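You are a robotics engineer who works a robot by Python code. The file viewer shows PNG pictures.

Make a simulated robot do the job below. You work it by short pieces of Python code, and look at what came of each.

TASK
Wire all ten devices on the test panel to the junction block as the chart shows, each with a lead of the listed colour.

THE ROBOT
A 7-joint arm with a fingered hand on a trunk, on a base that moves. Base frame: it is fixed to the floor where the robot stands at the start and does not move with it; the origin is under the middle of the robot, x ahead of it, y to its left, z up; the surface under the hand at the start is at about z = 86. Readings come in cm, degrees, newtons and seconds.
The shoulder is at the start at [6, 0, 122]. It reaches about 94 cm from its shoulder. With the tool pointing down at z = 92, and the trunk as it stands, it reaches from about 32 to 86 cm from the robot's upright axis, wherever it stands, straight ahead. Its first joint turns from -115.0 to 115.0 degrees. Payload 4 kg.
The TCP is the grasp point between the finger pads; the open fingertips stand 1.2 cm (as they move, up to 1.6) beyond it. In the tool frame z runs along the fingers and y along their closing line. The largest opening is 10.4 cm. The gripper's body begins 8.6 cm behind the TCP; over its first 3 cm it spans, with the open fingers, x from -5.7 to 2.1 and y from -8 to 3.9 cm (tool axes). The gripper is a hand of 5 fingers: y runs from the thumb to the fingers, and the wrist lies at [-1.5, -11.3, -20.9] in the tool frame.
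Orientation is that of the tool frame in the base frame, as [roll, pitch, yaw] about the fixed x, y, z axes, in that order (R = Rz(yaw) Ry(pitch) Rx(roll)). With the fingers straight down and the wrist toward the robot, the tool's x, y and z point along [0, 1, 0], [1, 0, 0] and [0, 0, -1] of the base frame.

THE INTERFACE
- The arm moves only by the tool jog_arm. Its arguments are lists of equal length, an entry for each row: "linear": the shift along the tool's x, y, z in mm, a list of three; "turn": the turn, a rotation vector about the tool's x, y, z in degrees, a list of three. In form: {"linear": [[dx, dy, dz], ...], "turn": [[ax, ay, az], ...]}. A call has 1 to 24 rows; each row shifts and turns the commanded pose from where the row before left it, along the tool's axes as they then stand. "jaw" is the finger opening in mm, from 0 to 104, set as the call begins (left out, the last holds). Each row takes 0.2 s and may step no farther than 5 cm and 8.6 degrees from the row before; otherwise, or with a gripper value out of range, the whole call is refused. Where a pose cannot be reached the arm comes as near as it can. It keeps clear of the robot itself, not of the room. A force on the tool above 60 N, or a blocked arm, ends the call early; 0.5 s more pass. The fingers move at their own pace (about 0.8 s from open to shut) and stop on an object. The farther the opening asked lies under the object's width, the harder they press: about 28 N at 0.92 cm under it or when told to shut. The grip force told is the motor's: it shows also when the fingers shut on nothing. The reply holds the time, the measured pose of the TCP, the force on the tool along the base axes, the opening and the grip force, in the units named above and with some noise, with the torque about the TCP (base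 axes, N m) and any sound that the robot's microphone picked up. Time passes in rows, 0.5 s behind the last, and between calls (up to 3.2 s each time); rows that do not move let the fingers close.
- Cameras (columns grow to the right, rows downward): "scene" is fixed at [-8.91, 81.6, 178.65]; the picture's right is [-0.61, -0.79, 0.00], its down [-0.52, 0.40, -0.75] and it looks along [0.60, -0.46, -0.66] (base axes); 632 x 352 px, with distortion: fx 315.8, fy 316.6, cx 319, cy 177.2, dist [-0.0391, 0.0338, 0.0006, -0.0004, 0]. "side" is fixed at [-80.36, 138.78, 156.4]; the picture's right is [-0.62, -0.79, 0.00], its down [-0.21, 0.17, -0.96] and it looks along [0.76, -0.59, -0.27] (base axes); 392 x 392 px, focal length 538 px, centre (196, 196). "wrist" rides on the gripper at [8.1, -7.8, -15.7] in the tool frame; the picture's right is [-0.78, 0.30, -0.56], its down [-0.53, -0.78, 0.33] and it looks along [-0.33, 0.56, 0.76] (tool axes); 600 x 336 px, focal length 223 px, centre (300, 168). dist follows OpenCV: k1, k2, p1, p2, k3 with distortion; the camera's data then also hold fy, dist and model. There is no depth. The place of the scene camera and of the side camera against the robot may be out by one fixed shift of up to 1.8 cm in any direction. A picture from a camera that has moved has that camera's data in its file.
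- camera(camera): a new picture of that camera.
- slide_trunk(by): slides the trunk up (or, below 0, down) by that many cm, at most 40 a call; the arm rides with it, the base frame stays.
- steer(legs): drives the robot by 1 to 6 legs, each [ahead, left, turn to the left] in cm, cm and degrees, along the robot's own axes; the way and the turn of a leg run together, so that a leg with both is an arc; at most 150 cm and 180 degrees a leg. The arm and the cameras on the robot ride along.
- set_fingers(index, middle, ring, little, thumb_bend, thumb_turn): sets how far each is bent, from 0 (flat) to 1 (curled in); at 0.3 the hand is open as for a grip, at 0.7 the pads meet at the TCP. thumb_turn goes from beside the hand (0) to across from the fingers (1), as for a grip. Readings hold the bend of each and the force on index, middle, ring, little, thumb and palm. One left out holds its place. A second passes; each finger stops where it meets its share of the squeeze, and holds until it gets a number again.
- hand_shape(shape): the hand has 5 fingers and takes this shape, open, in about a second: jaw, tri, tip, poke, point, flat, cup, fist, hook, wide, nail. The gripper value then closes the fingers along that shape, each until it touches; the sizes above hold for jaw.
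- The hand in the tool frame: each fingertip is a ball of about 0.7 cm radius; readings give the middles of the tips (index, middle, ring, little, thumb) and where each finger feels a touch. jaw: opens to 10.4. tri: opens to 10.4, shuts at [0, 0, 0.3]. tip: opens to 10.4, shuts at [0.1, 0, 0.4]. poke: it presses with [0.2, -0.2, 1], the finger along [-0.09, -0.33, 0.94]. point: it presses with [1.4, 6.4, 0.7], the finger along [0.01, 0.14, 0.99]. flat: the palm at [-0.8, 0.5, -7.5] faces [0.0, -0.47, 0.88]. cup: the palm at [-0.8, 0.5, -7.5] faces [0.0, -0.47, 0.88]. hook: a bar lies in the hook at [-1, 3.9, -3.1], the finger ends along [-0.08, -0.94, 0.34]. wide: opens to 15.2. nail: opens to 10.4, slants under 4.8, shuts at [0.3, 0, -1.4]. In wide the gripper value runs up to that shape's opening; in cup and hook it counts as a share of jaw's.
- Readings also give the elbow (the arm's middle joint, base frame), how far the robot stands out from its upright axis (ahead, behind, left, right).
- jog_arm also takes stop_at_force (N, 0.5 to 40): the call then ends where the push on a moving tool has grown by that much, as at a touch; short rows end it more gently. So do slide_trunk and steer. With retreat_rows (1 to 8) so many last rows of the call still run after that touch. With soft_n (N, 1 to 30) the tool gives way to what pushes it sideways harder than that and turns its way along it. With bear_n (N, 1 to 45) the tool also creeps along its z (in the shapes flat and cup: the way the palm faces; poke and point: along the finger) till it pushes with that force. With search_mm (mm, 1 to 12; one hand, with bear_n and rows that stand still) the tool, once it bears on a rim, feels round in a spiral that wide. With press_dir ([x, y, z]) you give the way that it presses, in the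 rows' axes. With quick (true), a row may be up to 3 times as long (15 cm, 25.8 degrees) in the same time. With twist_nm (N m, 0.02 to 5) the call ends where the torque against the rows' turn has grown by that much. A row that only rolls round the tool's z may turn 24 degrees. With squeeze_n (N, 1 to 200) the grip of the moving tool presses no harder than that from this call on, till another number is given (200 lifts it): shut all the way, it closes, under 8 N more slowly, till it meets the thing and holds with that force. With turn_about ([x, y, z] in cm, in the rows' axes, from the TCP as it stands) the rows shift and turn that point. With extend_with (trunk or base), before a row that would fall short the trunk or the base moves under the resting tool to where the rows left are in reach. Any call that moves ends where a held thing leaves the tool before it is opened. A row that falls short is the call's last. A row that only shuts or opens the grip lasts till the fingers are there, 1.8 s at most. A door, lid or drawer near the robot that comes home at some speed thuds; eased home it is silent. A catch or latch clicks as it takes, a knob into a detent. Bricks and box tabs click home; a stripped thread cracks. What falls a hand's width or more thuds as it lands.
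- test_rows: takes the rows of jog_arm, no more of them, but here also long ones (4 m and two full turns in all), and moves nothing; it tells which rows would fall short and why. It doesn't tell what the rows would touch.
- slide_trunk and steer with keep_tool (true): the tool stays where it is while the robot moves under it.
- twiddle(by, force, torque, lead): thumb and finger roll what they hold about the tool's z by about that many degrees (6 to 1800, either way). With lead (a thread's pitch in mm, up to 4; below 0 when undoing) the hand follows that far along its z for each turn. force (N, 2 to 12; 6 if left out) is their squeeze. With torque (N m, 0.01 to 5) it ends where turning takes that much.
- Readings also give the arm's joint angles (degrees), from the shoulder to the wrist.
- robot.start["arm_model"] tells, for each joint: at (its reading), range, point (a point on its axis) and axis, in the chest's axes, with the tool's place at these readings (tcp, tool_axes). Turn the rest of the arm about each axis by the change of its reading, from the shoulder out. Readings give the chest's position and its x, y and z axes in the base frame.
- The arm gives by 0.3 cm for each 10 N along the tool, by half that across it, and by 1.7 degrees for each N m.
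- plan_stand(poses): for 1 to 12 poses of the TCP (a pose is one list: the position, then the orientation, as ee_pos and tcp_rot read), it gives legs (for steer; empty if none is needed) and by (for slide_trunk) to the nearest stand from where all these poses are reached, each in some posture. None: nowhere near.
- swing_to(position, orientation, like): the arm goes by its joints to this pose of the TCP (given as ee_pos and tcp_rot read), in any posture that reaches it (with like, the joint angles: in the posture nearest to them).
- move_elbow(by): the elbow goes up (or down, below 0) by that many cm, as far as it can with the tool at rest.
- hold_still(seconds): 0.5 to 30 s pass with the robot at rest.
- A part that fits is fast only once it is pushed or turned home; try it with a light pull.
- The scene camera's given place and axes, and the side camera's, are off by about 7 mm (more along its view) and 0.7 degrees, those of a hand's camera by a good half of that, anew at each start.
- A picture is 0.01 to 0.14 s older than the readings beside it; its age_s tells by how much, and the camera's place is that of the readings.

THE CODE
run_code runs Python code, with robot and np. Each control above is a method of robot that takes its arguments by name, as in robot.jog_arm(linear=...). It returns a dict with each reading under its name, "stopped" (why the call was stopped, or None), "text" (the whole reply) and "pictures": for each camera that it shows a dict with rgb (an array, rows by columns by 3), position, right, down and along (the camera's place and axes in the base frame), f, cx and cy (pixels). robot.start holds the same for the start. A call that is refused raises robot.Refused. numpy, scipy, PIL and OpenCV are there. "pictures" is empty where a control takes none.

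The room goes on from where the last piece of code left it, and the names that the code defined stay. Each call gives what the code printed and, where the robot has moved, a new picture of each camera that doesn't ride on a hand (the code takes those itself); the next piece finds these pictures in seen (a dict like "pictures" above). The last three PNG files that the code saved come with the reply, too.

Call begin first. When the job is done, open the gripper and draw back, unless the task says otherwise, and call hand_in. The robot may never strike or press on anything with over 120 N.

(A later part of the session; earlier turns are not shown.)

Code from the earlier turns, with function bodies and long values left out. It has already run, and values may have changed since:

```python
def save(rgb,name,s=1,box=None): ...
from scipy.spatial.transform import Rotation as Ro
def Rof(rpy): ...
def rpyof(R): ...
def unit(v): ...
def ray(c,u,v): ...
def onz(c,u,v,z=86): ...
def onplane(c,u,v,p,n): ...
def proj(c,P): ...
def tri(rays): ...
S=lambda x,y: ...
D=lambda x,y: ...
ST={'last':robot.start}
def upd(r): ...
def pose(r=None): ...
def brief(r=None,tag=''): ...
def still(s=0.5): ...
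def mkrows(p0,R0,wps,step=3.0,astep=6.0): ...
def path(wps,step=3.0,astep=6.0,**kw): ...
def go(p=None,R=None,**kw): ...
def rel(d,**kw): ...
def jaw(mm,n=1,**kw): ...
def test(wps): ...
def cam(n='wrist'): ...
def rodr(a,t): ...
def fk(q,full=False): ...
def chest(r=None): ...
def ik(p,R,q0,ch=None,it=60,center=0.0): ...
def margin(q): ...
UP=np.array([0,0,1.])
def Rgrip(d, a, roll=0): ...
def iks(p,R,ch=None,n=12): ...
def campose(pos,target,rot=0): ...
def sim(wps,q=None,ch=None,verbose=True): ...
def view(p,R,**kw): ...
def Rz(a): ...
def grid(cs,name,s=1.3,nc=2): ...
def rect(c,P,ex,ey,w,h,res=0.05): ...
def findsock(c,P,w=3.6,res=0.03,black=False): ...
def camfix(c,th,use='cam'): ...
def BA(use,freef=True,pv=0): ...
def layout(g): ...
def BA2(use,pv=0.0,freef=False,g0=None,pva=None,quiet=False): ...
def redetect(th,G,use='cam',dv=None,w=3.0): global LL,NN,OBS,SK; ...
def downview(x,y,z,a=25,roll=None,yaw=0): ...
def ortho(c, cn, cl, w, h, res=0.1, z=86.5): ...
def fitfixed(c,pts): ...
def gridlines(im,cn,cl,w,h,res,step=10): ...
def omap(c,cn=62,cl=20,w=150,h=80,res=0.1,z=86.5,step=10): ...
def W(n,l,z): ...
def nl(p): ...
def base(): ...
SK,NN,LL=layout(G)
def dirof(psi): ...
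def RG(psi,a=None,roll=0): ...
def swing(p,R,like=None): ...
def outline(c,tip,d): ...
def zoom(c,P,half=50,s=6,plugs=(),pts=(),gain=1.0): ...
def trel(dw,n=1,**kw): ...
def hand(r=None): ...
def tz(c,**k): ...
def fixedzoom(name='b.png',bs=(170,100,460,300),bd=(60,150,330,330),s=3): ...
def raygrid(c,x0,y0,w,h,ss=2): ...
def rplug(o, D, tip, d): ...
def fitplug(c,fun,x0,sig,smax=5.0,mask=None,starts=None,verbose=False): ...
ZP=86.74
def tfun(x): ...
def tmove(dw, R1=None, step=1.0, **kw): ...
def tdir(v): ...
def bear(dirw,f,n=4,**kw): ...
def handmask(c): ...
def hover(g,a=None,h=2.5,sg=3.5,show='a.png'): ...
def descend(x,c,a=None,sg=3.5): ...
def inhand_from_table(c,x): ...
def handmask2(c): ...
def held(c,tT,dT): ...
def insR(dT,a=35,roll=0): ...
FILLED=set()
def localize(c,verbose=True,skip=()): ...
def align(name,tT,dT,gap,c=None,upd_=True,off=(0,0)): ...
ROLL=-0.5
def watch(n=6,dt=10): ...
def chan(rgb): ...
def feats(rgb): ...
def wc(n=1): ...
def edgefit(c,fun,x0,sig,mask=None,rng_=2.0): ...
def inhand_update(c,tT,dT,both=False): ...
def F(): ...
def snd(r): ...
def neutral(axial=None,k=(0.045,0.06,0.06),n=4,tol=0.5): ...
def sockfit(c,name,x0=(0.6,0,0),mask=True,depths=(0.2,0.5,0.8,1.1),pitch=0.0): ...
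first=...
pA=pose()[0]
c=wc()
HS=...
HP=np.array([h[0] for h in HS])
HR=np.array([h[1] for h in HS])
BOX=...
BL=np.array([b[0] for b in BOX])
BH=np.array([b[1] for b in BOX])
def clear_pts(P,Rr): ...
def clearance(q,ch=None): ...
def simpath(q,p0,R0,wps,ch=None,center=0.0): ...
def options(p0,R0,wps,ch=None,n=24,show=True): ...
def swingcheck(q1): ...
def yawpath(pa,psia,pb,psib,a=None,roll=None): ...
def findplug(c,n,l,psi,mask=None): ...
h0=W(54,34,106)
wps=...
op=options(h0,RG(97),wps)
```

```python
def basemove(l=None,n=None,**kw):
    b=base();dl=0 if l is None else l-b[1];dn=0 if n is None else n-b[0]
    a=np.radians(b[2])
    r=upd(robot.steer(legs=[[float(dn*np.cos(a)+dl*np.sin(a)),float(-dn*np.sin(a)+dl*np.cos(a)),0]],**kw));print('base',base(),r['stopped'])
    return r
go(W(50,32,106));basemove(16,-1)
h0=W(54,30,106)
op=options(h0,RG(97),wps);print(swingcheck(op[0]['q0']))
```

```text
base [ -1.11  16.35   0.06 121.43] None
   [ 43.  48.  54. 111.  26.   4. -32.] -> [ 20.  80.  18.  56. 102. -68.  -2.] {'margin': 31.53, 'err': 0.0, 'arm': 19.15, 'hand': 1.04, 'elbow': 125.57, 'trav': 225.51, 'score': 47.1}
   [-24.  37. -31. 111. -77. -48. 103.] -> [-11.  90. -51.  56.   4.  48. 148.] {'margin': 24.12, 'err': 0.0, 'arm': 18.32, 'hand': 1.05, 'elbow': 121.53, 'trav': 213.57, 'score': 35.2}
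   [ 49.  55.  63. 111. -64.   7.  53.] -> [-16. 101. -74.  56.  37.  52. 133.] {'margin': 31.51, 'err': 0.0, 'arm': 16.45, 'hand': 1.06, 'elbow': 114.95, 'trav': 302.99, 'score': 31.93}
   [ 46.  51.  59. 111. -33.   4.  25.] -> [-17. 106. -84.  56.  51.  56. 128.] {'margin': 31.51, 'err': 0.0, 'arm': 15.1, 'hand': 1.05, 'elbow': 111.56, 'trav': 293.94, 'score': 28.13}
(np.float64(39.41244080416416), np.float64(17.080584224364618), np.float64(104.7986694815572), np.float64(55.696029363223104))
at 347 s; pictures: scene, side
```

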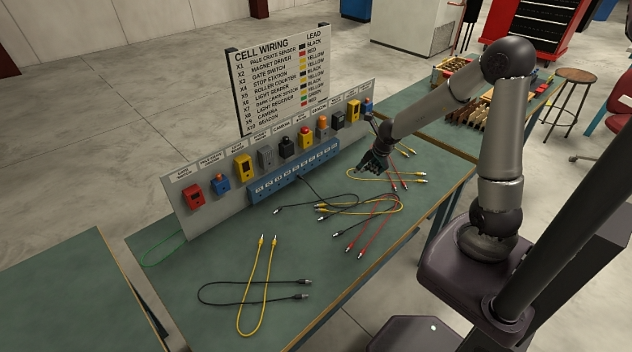

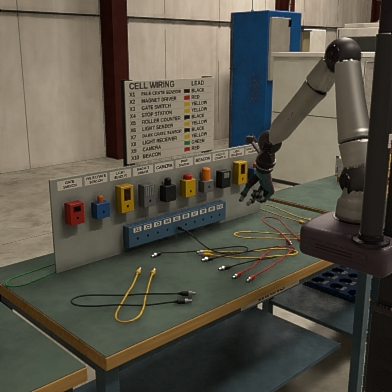

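```python
def state(tag=''):
    r=ST['last'];q=np.array(r['joint angles']);a,h,_,_=clearance(q)
    print(tag,'tcp',nl(pose()[0]),'q',q.round(0),'elbow z',r['elbow'][2],'clear',round(a,1),round(h,1),'w',r['gripper_width'],'ff',r['finger forces'][0],r['finger forces'][4],snd(r) or '',r['stopped'] or '')
HELD={}
def grasp(x,c,sq=10,sg=3.5,lift=1.5,a=None):
    r=descend(x,c,a=a,sg=sg)
    z=pose()[0][2]
    if z>87.65 or not r['stopped']: print('!! odd touch height');return None
    r=bear(-UP,4,6,jaw=20)
    r=bear(-UP,4,6,jaw=0,squeeze_n=sq);hand();print('  z',pose()[0][2],r.get('touch'))
    c1=wc(2);p,R=c1['tool']
    # plug lies level; its axis runs about through the pinch
    zt=0.5*(p[2]+pose()[0][2]);dep=np.clip(zt-ZP,0.28,0.5)
    dT=R.T@dirof(x[2]);B=W(x[0],x[1],0);B[2]=p[2]-dep
    tT=R.T@(B+dirof(x[2])*3.25-p)
    t2,d2,xx,f=inhand_update(c1,tT,dT);t2,d2,xx2,f=inhand_update(c1,t2,d2)
    print('  in hand',t2,d2,'shift',xx+xx2,'depth',round(zt-ZP,2))
    HELD.update(t=t2,d=d2)
    im=tz(c1,gain=1.6,half=45,s=5,plugs=[held(c1,t2,d2)])
    tmove(UP*lift,step=0.5);still();hand()
    return im
r=swing(h0,RG(97),op[0]['q0']);state()
jaw(28)
go(W(69,33,96),RG(95,35,ROLL));state()
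x,c,im=hover((70.24,34.55,94));state()
im2=grasp(x,c);state()
save(np.hstack([im,im2]),'a.png')
```

```text
tcp [ 53.96  30.04 106.02] q [ 43.  47.  54. 111.  29.   4. -34.] elbow z 145.39 clear 39.4 17.5 w 2.67 ff 0.0 0.1  
 tcp [69.12 32.92 96.14] q [ 22.  69.  40.  78.  26.   8. -33.] elbow z 134.07 clear 23.5 2.7 w 2.73 ff 0.1 0.0  
plug [70.28 34.68 94.88] 0.122
 tcp [70.4  32.81 89.11] q [ 21.  80.  41.  70.  23.   6. -37.] elbow z 127.99 clear 20.9 1.4 w 2.73 ff 0.1 0.1  
touch [70.06 34.37 87.27] stopped in row 8: the force on the tool 
  w 1.07 ff 10.0 [10.0, 0.0, 0.0, 0.0, 11.3, 0.1] tips [0.09, 1.04, 0.49] [-0.85, -0.12, -5.8] [0.1, -1.32, 0.38] F [-0.49 -0.43  3.96] 
  z 87.14 [[0.06, 0.57, 0.39], None, None, None, [0.01, -0.83, 0.39]]
  in hand [ 2.69 -0.1   2.35] [0.82 0.02 0.57] shift [-0.13 -0.2   0.9 ] depth 0.4
  w 1.27 ff 4.2 [4.1, 0.0, 0.0, 0.1, 4.0, 0.0] tips [0.05, 1.14, 0.39] [-0.85, -0.17, -5.72] [-0.03, -1.24, 0.33] F [ 0.03  0.33 -0.65] 
 tcp [70.22 34.42 88.33] q [ 19.  80.  41.  70.  23.   6. -36.] elbow z 127.46 clear 20.6 1.5 w 1.27 ff 4.1 4.0
at 364 s; pictures: scene, side, a.png
```

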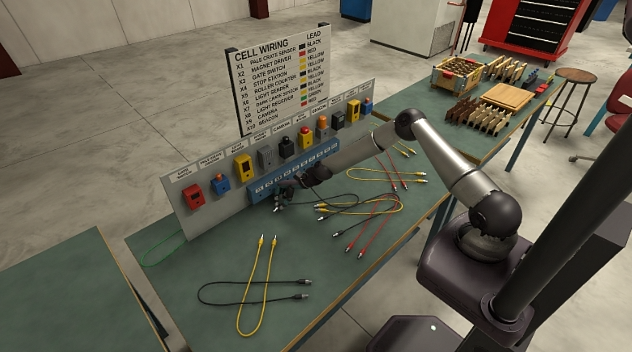

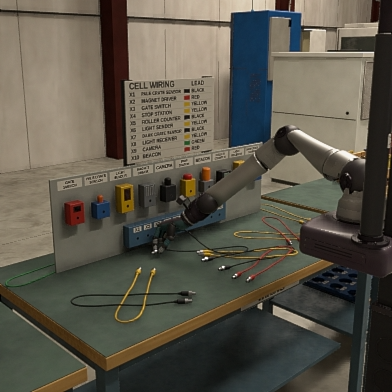

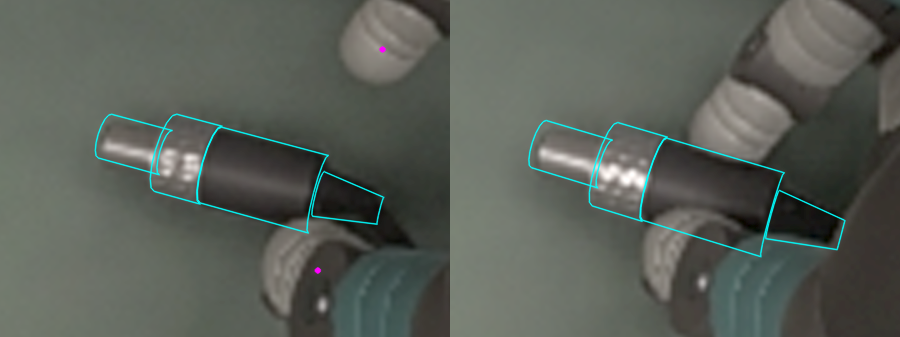

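```python
for i in range(3):
    r=still(1.5);hand();print(r.get('touch'))
r=jaw(0,3,squeeze_n=10);hand();print(r.get('touch'))
r=still(2);hand();print(r.get('touch'))
c=wc(2);print(inhand_update(c,HELD['t'],HELD['d']));save(tz(c,gain=1.6,half=45,s=7,plugs=[held(c,HELD['t'],HELD['d'])]),'a.png')
```

```text
w 1.17 ff 3.7 [3.7, 0.0, 0.0, 0.1, 3.7, 0.0] tips [0.05, 1.14, 0.39] [-0.85, -0.17, -5.72] [0.15, -1.48, 0.36] F [-0.03 -0.03 -0.32] 
[[0.08, 0.73, 0.39], None, None, None, [0.17, -0.76, 0.4]]
  w 1.25 ff 5.0 [3.8, 0.0, 0.1, 0.0, 3.7, 0.1] tips [0.05, 1.14, 0.39] [-0.85, -0.17, -5.72] [0.08, -1.39, 0.31] F [ 0.03  0.04 -0.24] 
[[0.14, 0.68, 0.39], None, None, None, [0.07, -0.81, 0.36]]
  w 1.25 ff 4.3 [3.8, 0.0, 0.1, 0.0, 3.7, 0.0] tips [0.05, 1.14, 0.39] [-0.85, -0.17, -5.72] [0.08, -1.39, 0.31] F [-0.18 -0.22 -0.04] 
[[0.13, 0.63, 0.39], None, None, None, [0.05, -0.8, 0.43]]
  w 1.25 ff 4.2 [3.8, 0.0, 0.0, 0.1, 3.8, 0.0] tips [0.05, 1.14, 0.39] [-0.85, -0.17, -5.72] [0.08, -1.39, 0.31] F [ 0.08 -0.04 -0.46] 
[[0.07, 0.69, 0.43], None, None, None, [-0.05, -0.86, 0.38]]
  w 1.25 ff 4.7 [3.9, 0.0, 0.0, 0.0, 3.6, 0.0] tips [0.05, 1.14, 0.39] [-0.85, -0.17, -5.72] [0.08, -1.39, 0.31] F [-0.16  0.05 -0.19] 
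[[0.12, 0.72, 0.44], None, None, None, [0.01, -0.77, 0.4]]
(array([ 2.68, -0.1 ,  2.34]), array([0.82, 0.01, 0.57]), array([-0.02,  0.  , -0.35]), np.float64(-12.69650621121367))
at 371 s; pictures: scene, side, a.png
```

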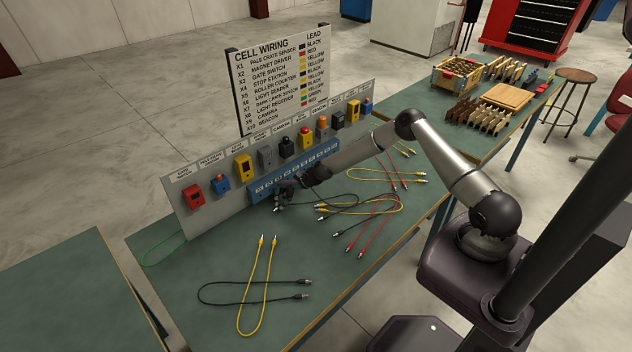

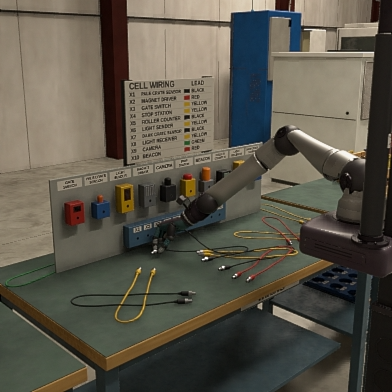

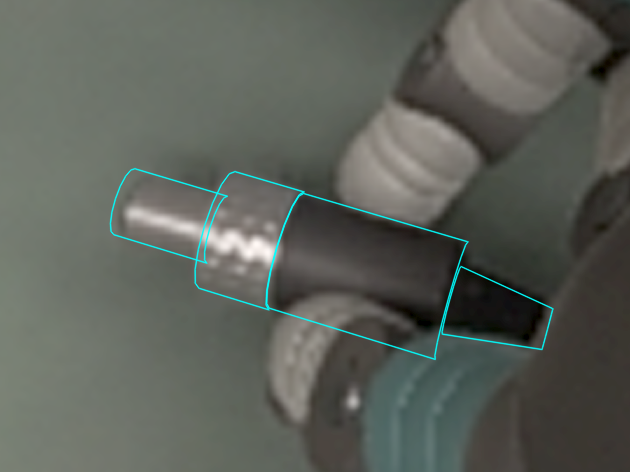

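```python
r=jaw(0,3,squeeze_n=12);hand()
go(W(66,33,100),RG(95,35,ROLL),step=1.5);state()
r=path(yawpath(W(66,33,100),95,W(56,18,112),30),step=1.5,astep=4);state();still()
c=wc(2);print(inhand_update(c,HELD['t'],HELD['d']));save(tz(c,gain=1.6,half=45,s=7,plugs=[held(c,HELD['t'],HELD['d'])]),'a.png');fixedzoom()
```

```text
w 1.05 ff 5.4 [4.7, 0.0, 0.1, 0.0, 4.7, 0.1] tips [0.05, 1.14, 0.39] [-0.85, -0.17, -5.72] [0.1, -1.35, 0.3] F [ 0.03  0.04 -0.4 ] 
 tcp [ 66.08  32.8  100.08] q [ 24.  61.  42.  86.  26.   7. -30.] elbow z 138.56 clear 27.5 5.7 w 1.02 ff 4.7 4.6  
 tcp [ 55.79  18.22 112.11] q [ 27.  23.  41. 120.  78. -37. -15.] elbow z 153.6 clear 45.4 20.0 w 1.02 ff 4.8 4.5  
(array([ 2.66, -0.31,  2.32]), array([ 0.82, -0.06,  0.57]), array([-0.04, -0.06, -4.44]), np.float64(-12.032718722077941))
at 379 s; pictures: scene, side, a.png, b.png
```

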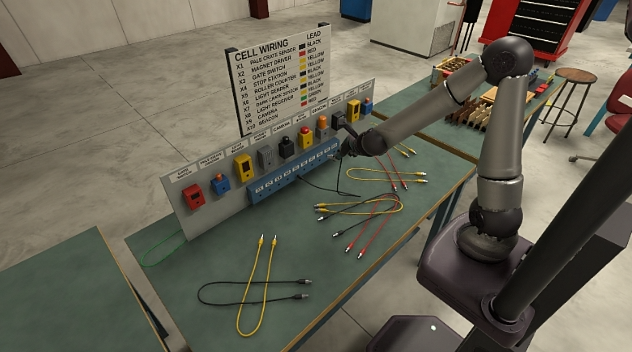

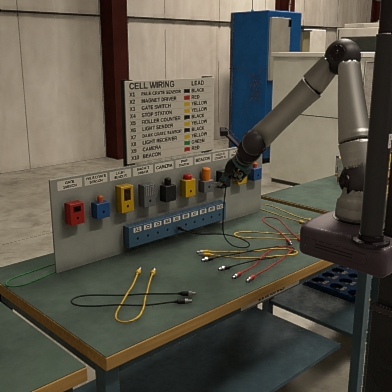

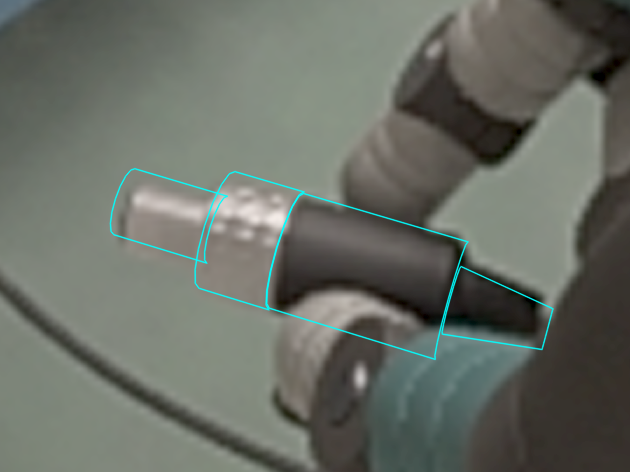

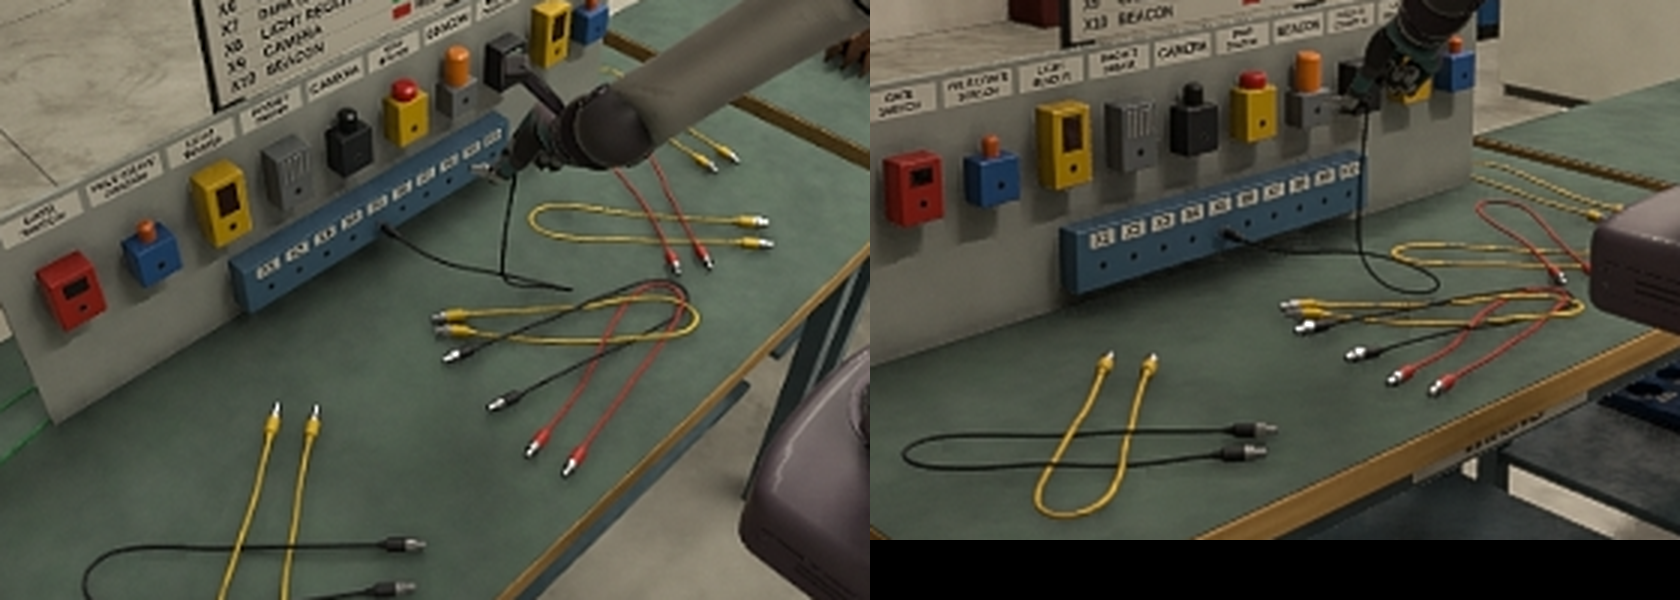

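```python
jaw(0,1,squeeze_n=18)
r=path(yawpath(W(56,18,112),30,W(54,-8,108),-30),step=1.5,astep=4);state();fixedzoom('a.png')
r=path(yawpath(W(54,-8,108),-30,W(62,-17,94),-45),step=1.5,astep=4);state();fixedzoom('b.png')
c=wc();save(c['rgb'],'c.png',2)
```

```text
tcp [ 53.9   -7.92 107.9 ] q [ 31.  38.  28. 102.  98. -64.  -3.] elbow z 148.86 clear 37.2 21.6 w 1.03 ff 7.6 7.6  
 tcp [ 62.13 -17.03  93.98] q [ 27.  70.  21.  65.  99. -69.  -4.] elbow z 133.31 clear 22.2 8.1 w 1.03 ff 7.0 6.9
at 388 s; pictures: scene, side, a.png, b.png, c.png
```

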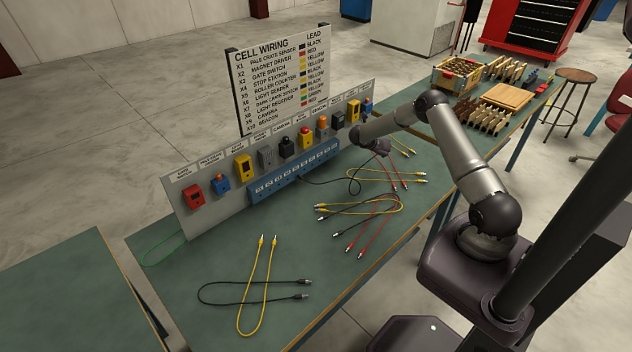

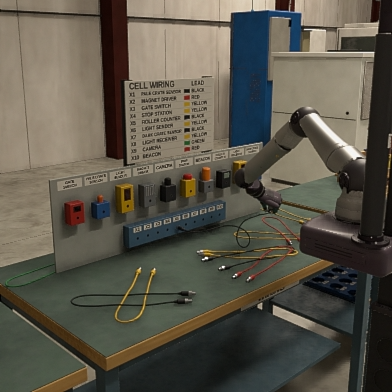

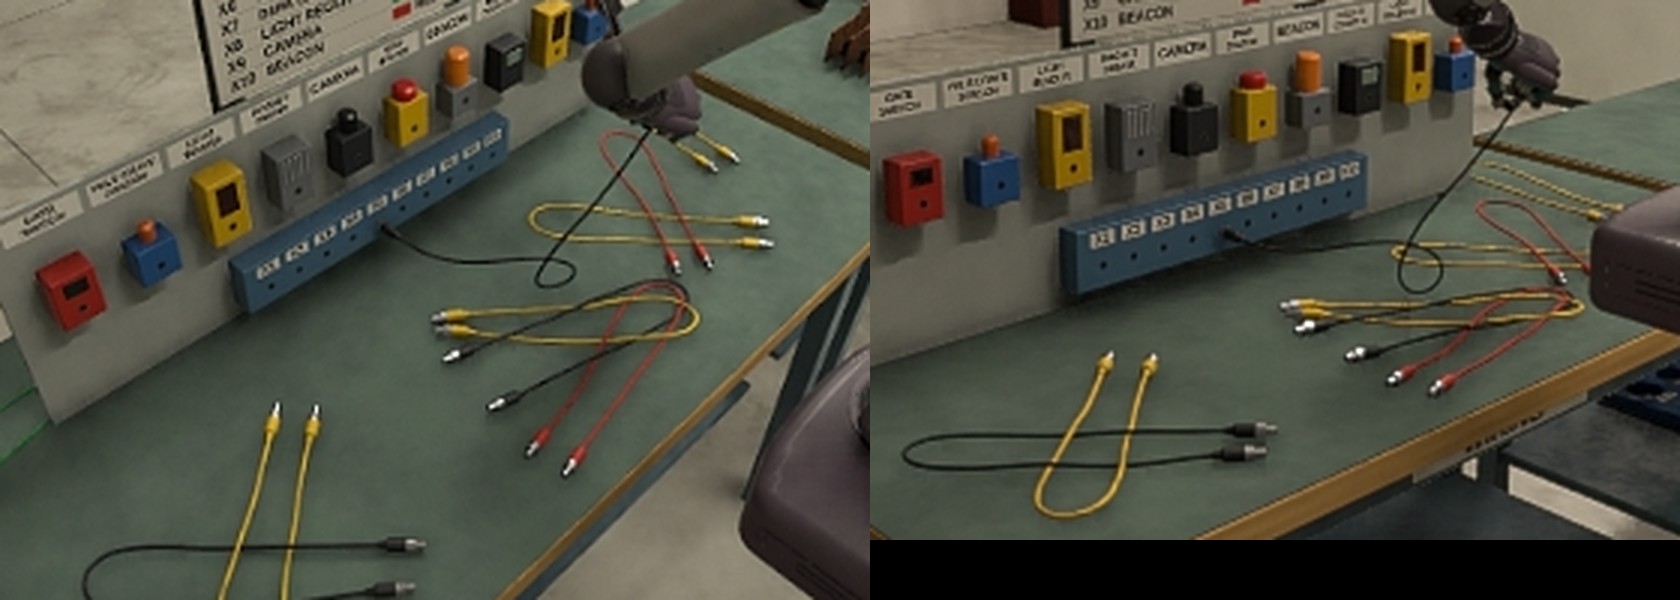

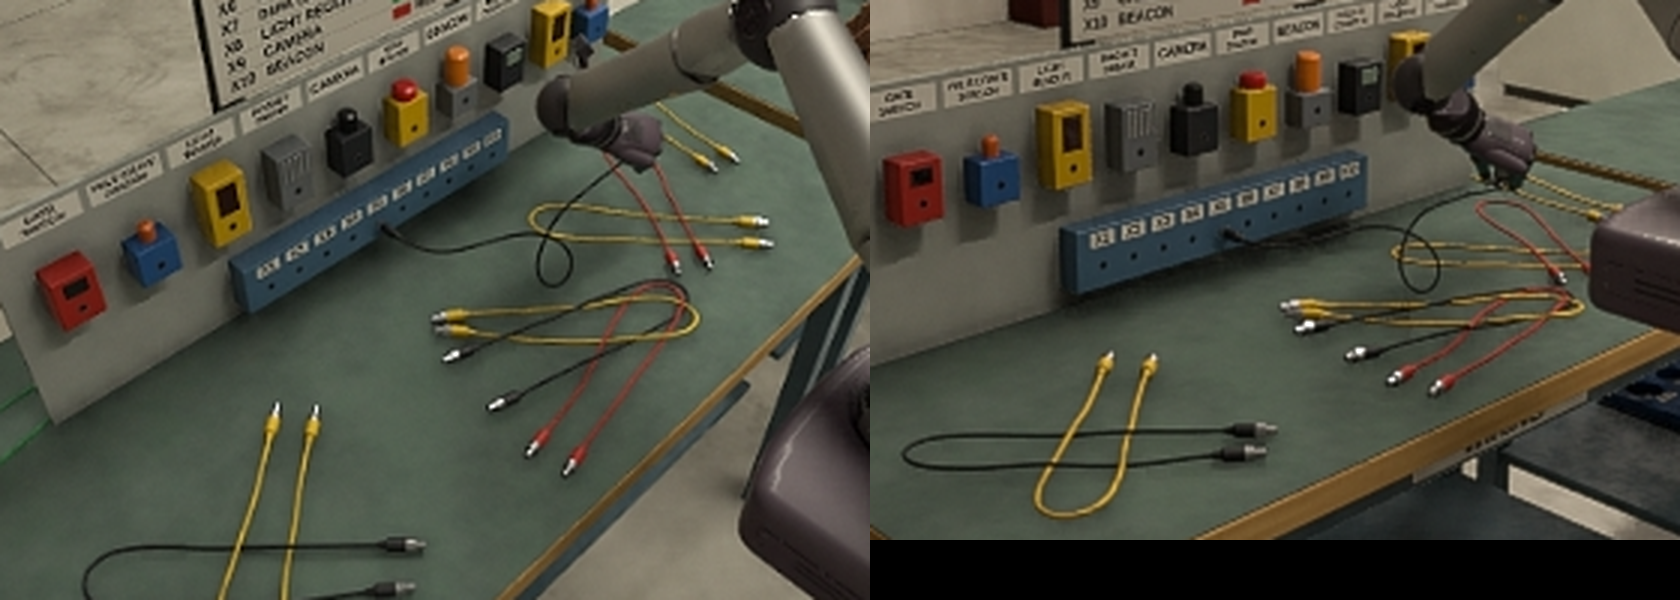

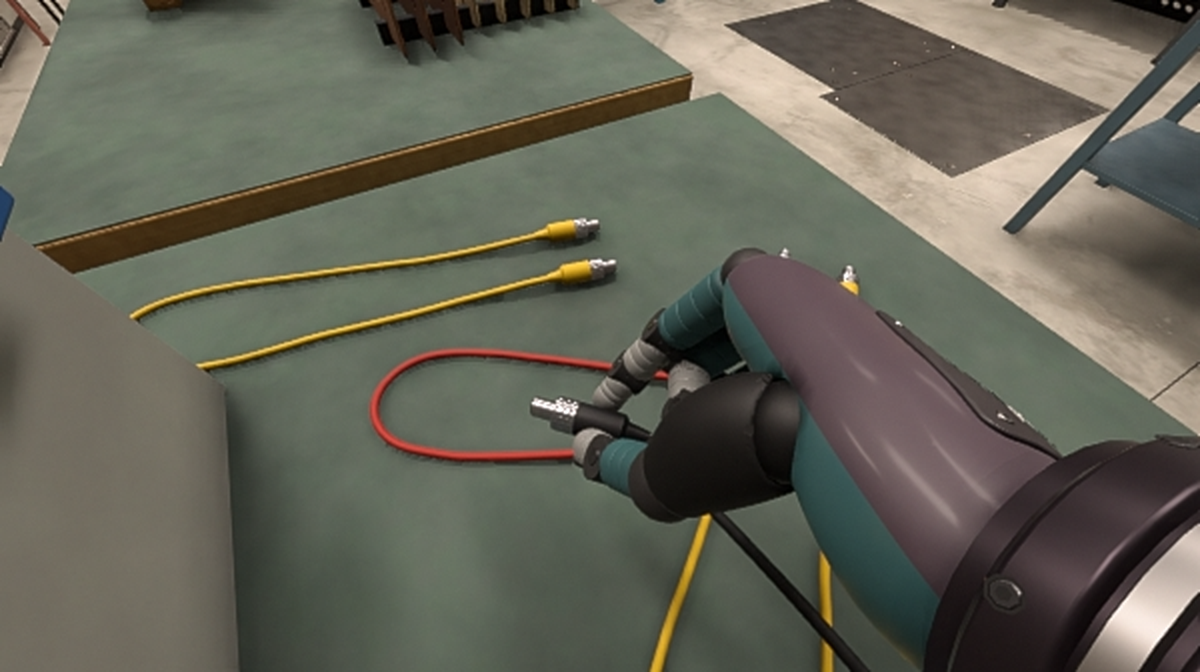

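```python
r=path([(W(58,-26,100),RG(-55,35,ROLL))],step=1.5,astep=4,stop_at_force=2.5);state();print(F());fixedzoom('a.png')
r=path([(W(58,-32,100),RG(-60,35,ROLL))],step=1.5,astep=4,stop_at_force=2.5);state();print(F());fixedzoom('b.png')
```

```text
tcp [ 57.91 -26.01  99.98] q [ 35.  66.  21.  61. 104. -73. -12.] elbow z 135.87 clear 25.4 12.5 w 1.05 ff 7.5 7.6  
[-0.6  0.2 -0.3]
 tcp [ 57.91 -32.12 100.02] q [ 37.  73.  21.  46. 106. -75. -19.] elbow z 132.07 clear 24.1 11.5 w 1.01 ff 7.7 7.5  
[-0.12 -0.15 -0.21]
at 397 s; pictures: scene, side, a.png, b.png
```

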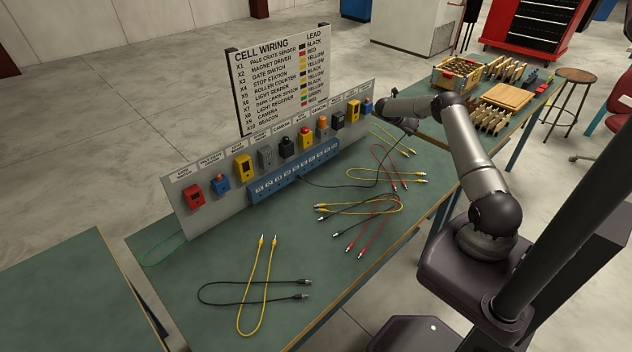

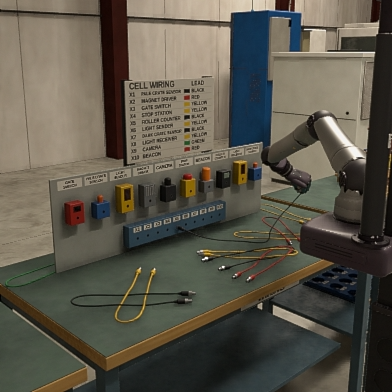

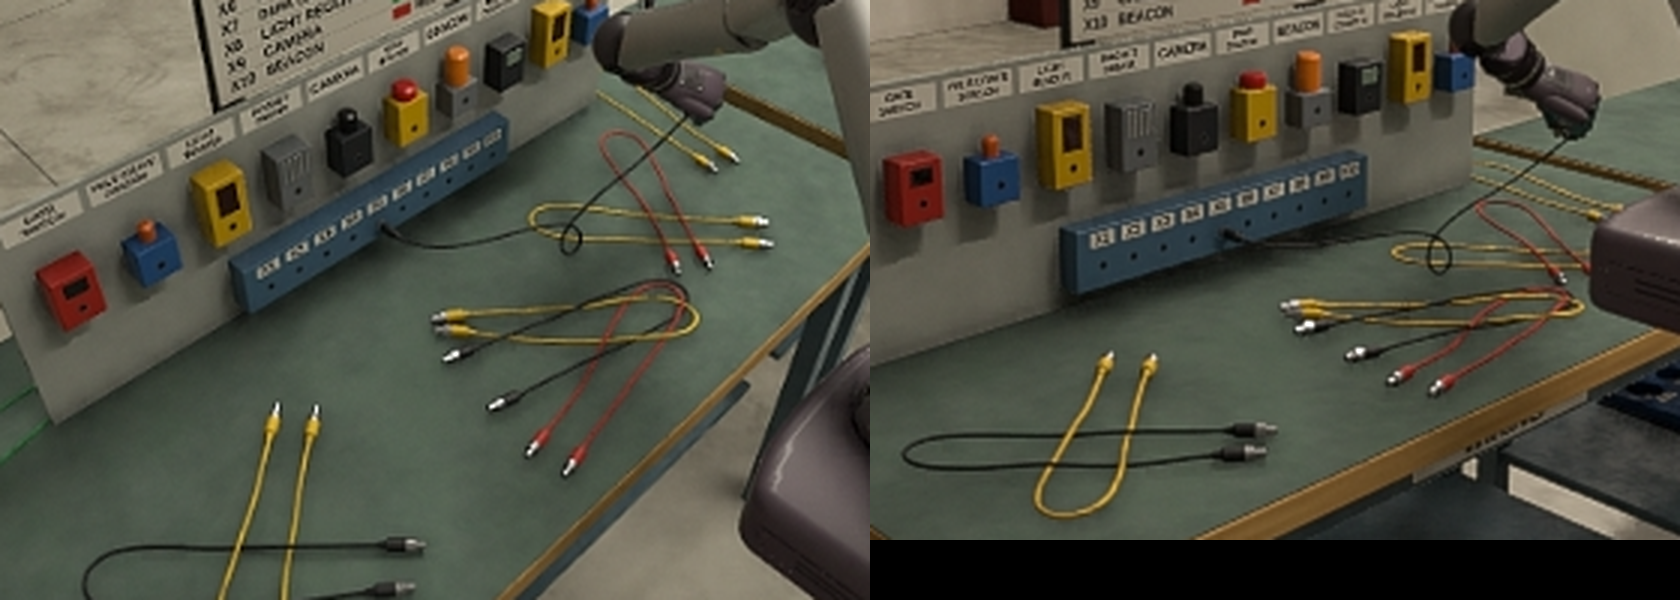

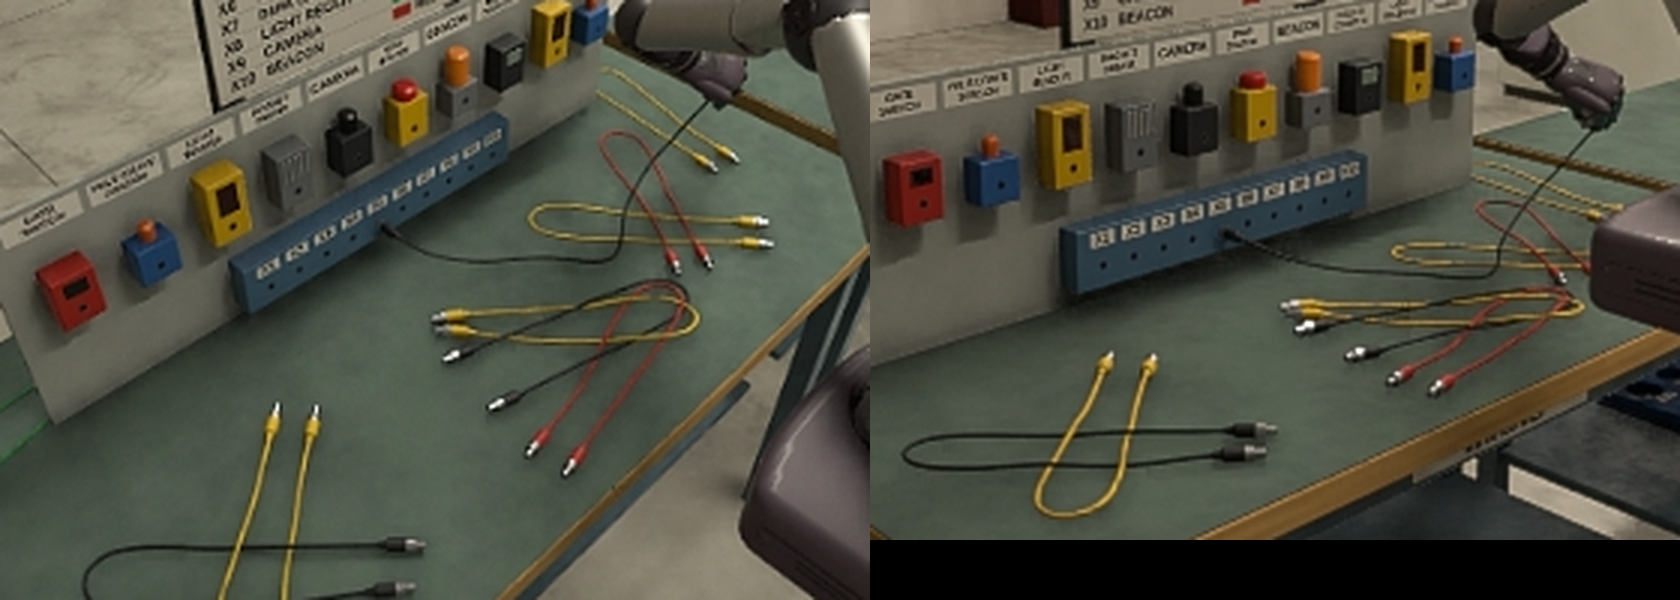

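```python
def putdown(n,l,psi):
    go(W(n,l,89),RG(psi,35,ROLL),step=1.5,astep=4)
    r=tmove(UP*-2.2,step=0.25,stop_at_force=2);print('down',nl(pose()[0]))
    jaw(26,3);tmove(UP*6,step=1.5)
path([(W(68,-16,96),RG(-35,35,ROLL))],step=1.5,astep=4);putdown(69.5,-15,-30);state()
go(*downview(56,-6,126,25,30));still();c=wc();state()
save(omap(c,56,-12,80,60,0.06,86.5,5),'a.png')
```

```text
down [ 69.58 -15.14  87.11]
 tcp [ 69.67 -15.05  93.26] q [ 24.  75.  22.  56.  94. -62. -15.] elbow z 130.43 clear 19.6 3.3 w 2.6 ff 0.1 0.0  
 tcp [ 54.24  -9.6  106.91] q [ 71.  47.  55.  96. 124. -41. -70.] elbow z 145.5 clear 43.8 20.3 w 2.59 ff 0.0 0.0
at 411 s; pictures: scene, side, a.png
```

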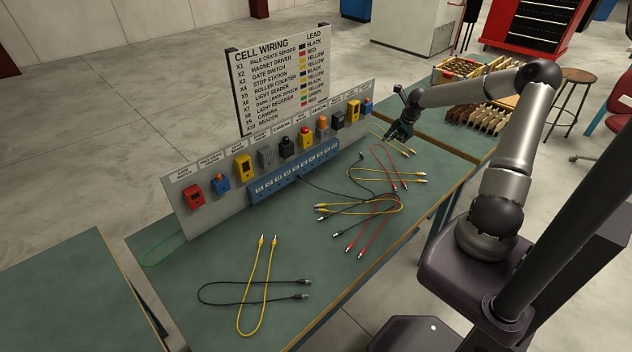

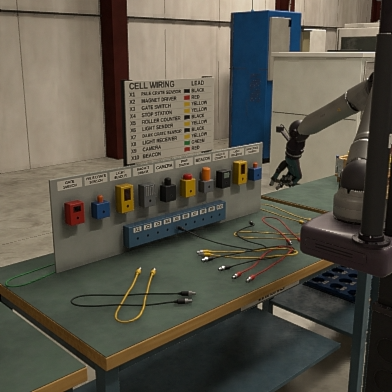

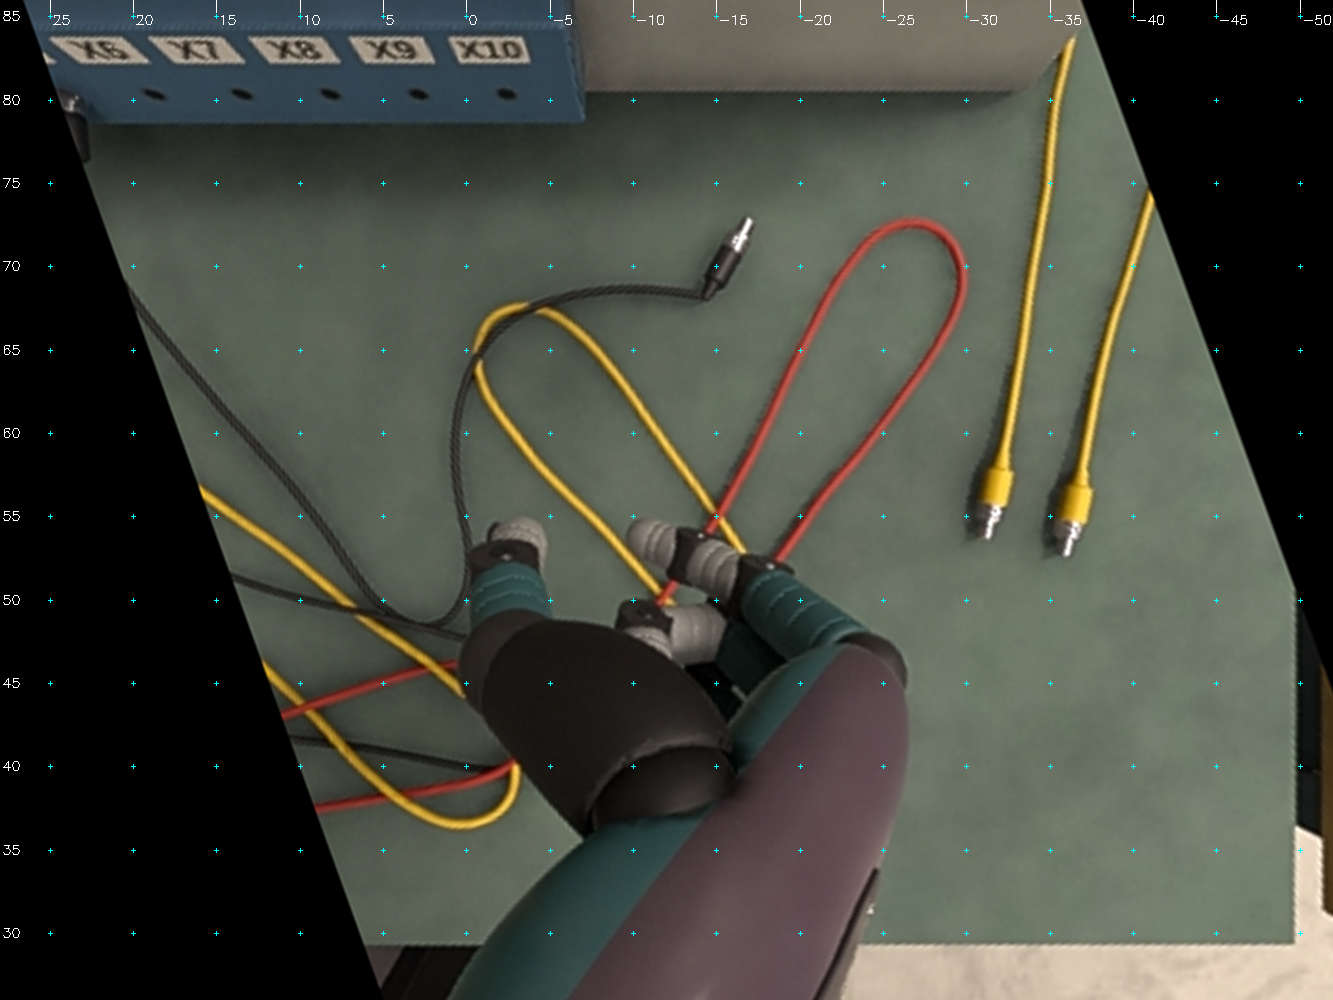

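```python
def heard(*rs): return ' '.join(str(r.get('heard','')) for r in rs).strip()
def approach(name,gap=3.5,via=True):
    tT,dT=HELD['t'],HELD['d'];Ri=insR(dT);p=SK[name]-NN*gap-Ri@tT
    wp=[(p-NN*1.0+UP*2.5,Ri)] if via else []
    r=path(wp+[(p,Ri)],step=1.5,astep=4);still();state('pre')
    c,t2,d2,dw,dR,e=align(name,tT,dT,1.2,wc(2))
    im=tz(c,gain=1.6,plugs=[held(c,t2,d2)],pts=[SK[name]],half=55,s=4.5)
    HELD.update(t=t2,d=d2,dw=dw,dR=dR)
    return im
def enter(name,off=(0,0),first=True):
    t2,d2=HELD['t'],HELD['d']
    if first: tmove(HELD['dw']+LL*off[0]+UP*off[1],HELD['dR'],step=0.5,stop_at_force=4);still()
    c,_,_,dw,dR,e=align(name,t2,d2,0.45,upd_=False,off=off)
    tmove(dw,step=0.4,stop_at_force=4);
    c,_,_,dw,dR,e=align(name,t2,d2,0.3,upd_=False,off=off)
    if np.abs(nl(dw)[1:]).max()>0.08: tmove(dw,stop_at_force=4)
    im=tz(c,gain=1.6,plugs=[held(c,t2,d2)],pts=[SK[name]],half=55,s=4.5)
    for i in range(7):
        r=trel(NN*0.18,1);f_=F()
        if -f_[0]>2.5 or r['stopped']: break
    c=localize(wc(),False);e=nl(held(c,t2,d2)[0]-SK[name]);print(' entered: tip',e,'F',f_,r['stopped'] or '');hand()
    im2=tz(c,gain=1.6,plugs=[held(c,t2,d2)],half=55,s=4.5)
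    return e[0]>0.25,[im,im2]
def seat(name,maxf=17):
    jaw(0,1,squeeze_n=24 if ST['last']['finger_force']>7.5 else 200)
    pA=pose()[0];snap=False;wig=[UP,-UP,LL,-LL];k=0
    for i in range(16):
        f_=nl(np.array(ST['last']['wrist_force']))
        if -f_[0]<(9 if k<2 else maxf-3): r=trel(NN*0.22,1);tag='push'
        else:
            v=[(UP,-UP),(LL,-LL)][k%2];k+=1;tag='rock'
            R0=pose()[1];rows=[v[0]*0.18,v[1]*0.18,v[1]*0.18,v[0]*0.18]
            r=upd(robot.jog_arm(linear=[(R0.T@(x+NN*0.03)*10).tolist() for x in rows],turn=[[0,0,0]]*4))
        f_=nl(np.array(r['wrist_force']));adv=nl(pose()[0]-pA)
        print('   ',tag,adv,f_,heard(r),r['finger forces'][0],r['finger forces'][4],r['stopped'] or '')
        if 'snap' in heard(r) or 'click' in heard(r): snap=True;break
        if r['stopped'] or adv[0]>1.25 or abs(f_[2])>4.5 or -f_[0]>maxf+3: break
    if snap:
        for i in range(3):
            if -f_[0]>13: break
            r=trel(NN*0.2,1);f_=nl(np.array(r['wrist_force']));print('    home',nl(pose()[0]-pA),f_,heard(r))
    # unload
    trel(NN*f_[0]*0.045,1)
    return snap
def release(name,back=True):
    r=jaw(25,2);h=heard(r)
    r=tmove(UP*3-NN*3,step=1.0,stop_at_force=5);still();c=localize(wc(2),False,skip=(name,));xs,fun=sockfit(c,name,mask=False)
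    print(' released; depth fit',xs,h,heard(r),r['stopped'] or '');FILLED.add(name)
    return zoom(c,SK[name]-NN*2,55,4.5,gain=1.6)
go(*downview(46,20,122,25,30));still();c=wc(2);state()
save(omap(c,50,22,50,44,0.04,86.5,5),'a.png')
```

```text
tcp [ 46.99  17.34 102.76] q [ 39.  31.  48. 126. 107. -33. -11.] elbow z 151.83 clear 43.8 16.2 w 2.59 ff 0.0 0.0
at 414 s; pictures: scene, side, a.png
```

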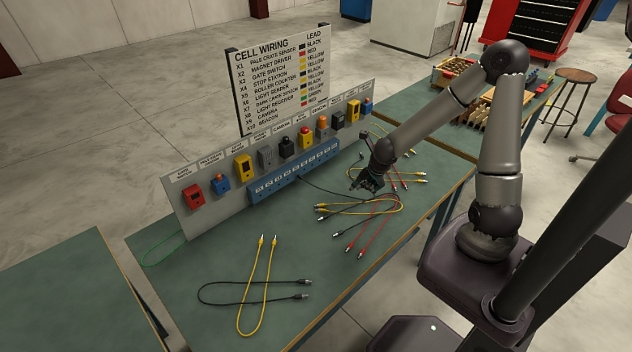

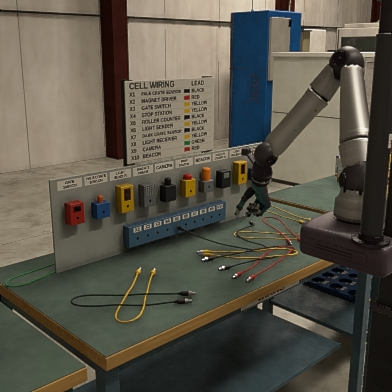

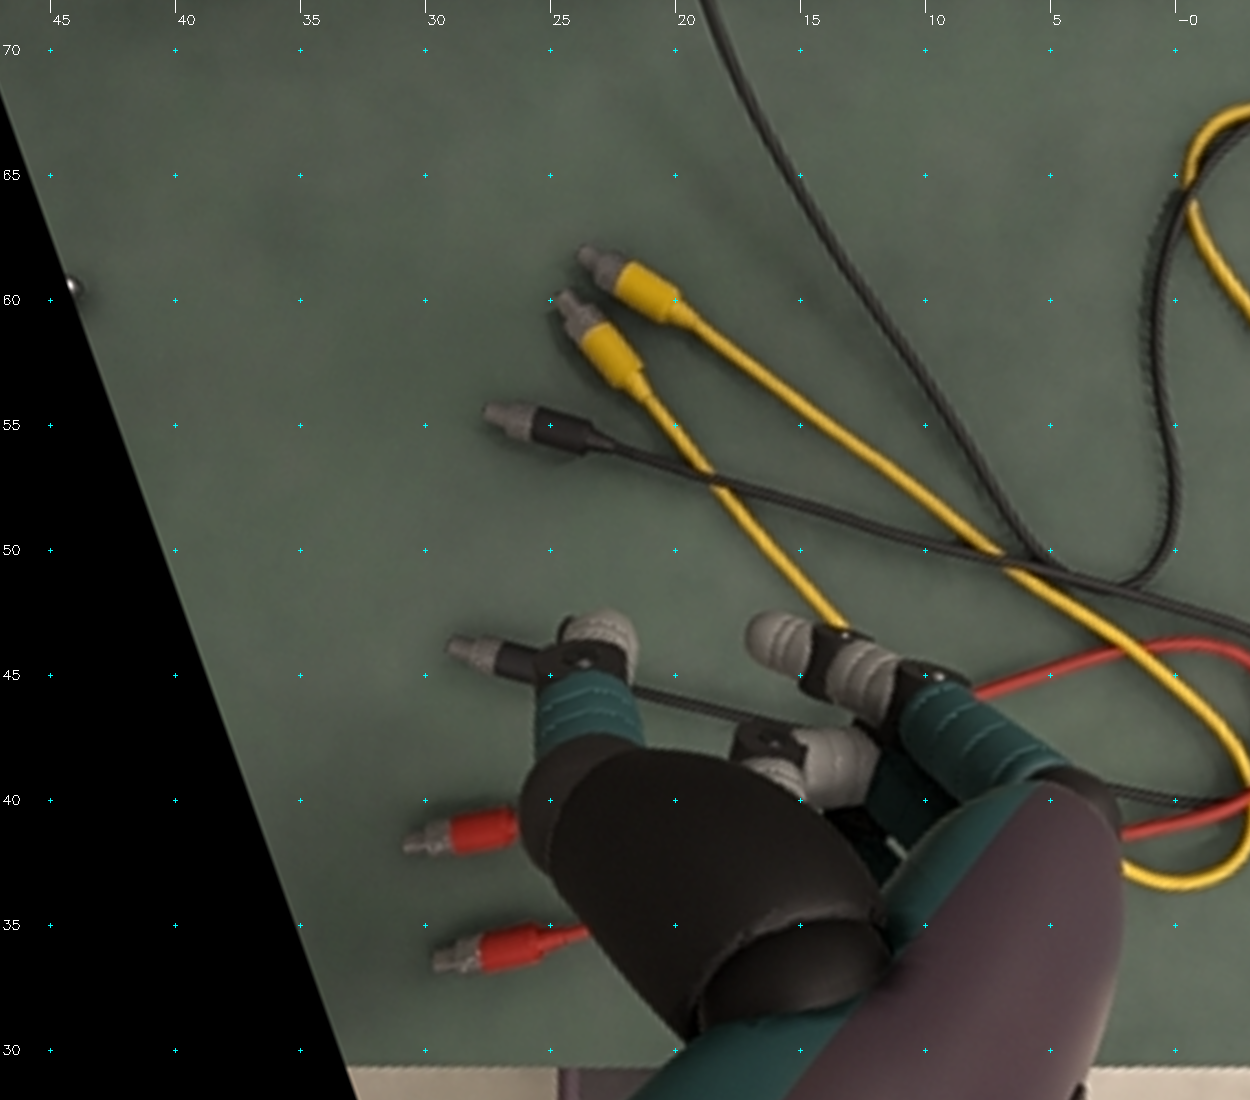

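```python
def planpick(g,name=None,psi_end=0,hz=104,extra=None,dest=None):
    n,l,psi=g
    h0=W(min(n,56),l,hz);pk=W(n,l,87.1)
    dest=SK[name]-NN*7+UP*3 if dest is None else dest
    mid=W(min(n,60),l,max(95,dest[2]-4))
    wps=[(W(n,l,95),RG(psi)),(pk,RG(psi)),(mid,RG(psi))]+yawpath(mid,psi,dest-NN*6,psi_end)
    if name: wps+=[(SK[name]-NN*2+UP*0.3,RG(0))]
    op=options(h0,RG(psi),wps)
    if op: print(' swing',np.round(swingcheck(op[0]['q0']),1))
    return h0,op
g=(54.8,24.6,77);print(findplug(c,*g,mask=handmask(c)))
h0,op=planpick(g,'X7')
```

```text
(array([54.67, 24.37, 73.66]), np.float64(0.10317119609498415))
   [ 35.  40.  38. 118. -17. -14.  30.] -> [ -0.  71.  10.  66.  96. -47. -12.] {'margin': 34.62, 'err': 0.0, 'arm': 19.97, 'hand': 1.2, 'elbow': 133.16, 'trav': 172.69, 'score': 60.81}
   [ 15.  34.  13. 118. -46. -21.  69.] -> [-15.  71. -17.  66. 123. -34. -19.] {'margin': 34.61, 'err': 0.0, 'arm': 20.29, 'hand': 1.2, 'elbow': 132.66, 'trav': 219.89, 'score': 58.86}
   [ 46.  47.  52. 118.  19. -14. -13.] -> [ 19.  81.  47.  66.  65. -67. -16.] {'margin': 34.62, 'err': 0.0, 'arm': 19.67, 'hand': 1.22, 'elbow': 127.2, 'trav': 131.27, 'score': 54.93}
   [-45.  54. -61. 118. -55. -58. 113.] -> [-30.  81. -47.  66.  -3.  25. 130.] {'margin': 34.61, 'err': 0.0, 'arm': 20.75, 'hand': 1.22, 'elbow': 127.2, 'trav': 140.06, 'score': 54.65}
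 swing [ 40.1  16.2 102.9  56.4]
at 414 s; pictures: none, as the robot has not moved
```

```python
def pick(g,h0,q0,jw=26,sq=10,sg=3.5):
    a,h,zmin,nmax=swingcheck(q0)
    if min(a,h)<6 or zmin<97: print('!! swing too close');return None
    swing(h0,RG(g[2]),q0);jaw(jw)
    go(W(g[0],g[1],95)-dirof(g[2])*1.5,RG(g[2],35,ROLL),step=2);state('over')
    x,c,im=hover(g,sg=sg)
    if np.hypot(x[0]-g[0],x[1]-g[1])>1.2 or abs(x[2]-g[2])>15: print('!! plug not where expected');save(im,'a.png');return None
    im2=grasp(x,c,sq=sq,sg=sg);state('held')
    if im2 is None: save(im,'a.png');return None
    HELD['g']=x
    return [im,im2]
ims=pick((54.67,24.37,73.7),h0,op[0]['q0'])
if ims: save(np.hstack(ims),'a.png')
```

```text
over tcp [54.39 22.89 95.03] q [ 30.  53.  28. 118. -16. -28.  26.] elbow z 142.83 clear 32.3 9.1 w 2.59 ff 0.0 0.0  
plug [54.65 24.6  73.46] 0.12
touch [54.37 24.36 87.29] stopped in row 8: the force on the tool 
  w 1.53 ff 9.7 [7.2, 0.0, 0.1, 0.1, 9.9, 0.0] tips [0.11, 1.21, 0.2] [-0.82, -0.19, -5.78] [0.13, -1.23, 0.17] F [-1.43 -0.42  3.85] 
  z 87.08 [[0.14, 0.72, 0.32], None, None, None, [0.08, -0.89, 0.45]]
  in hand [ 2.69 -0.08  2.32] [ 0.82 -0.01  0.57] shift [-0.04 -0.08 -0.73] depth 0.36
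  w 1.49 ff 9.9 [7.5, 0.1, 0.0, 0.1, 6.9, 0.1] tips [0.11, 1.21, 0.2] [-0.82, -0.19, -5.78] [0.01, -1.23, 0.21] F [-0.33  0.37 -0.39] 
held tcp [54.46 24.35 88.61] q [ 25.  64.  25. 113. -15. -35.  22.] elbow z 136.92 clear 26.2 2.7 w 1.49 ff 7.5 6.9
at 429 s; pictures: scene, side, a.png
```

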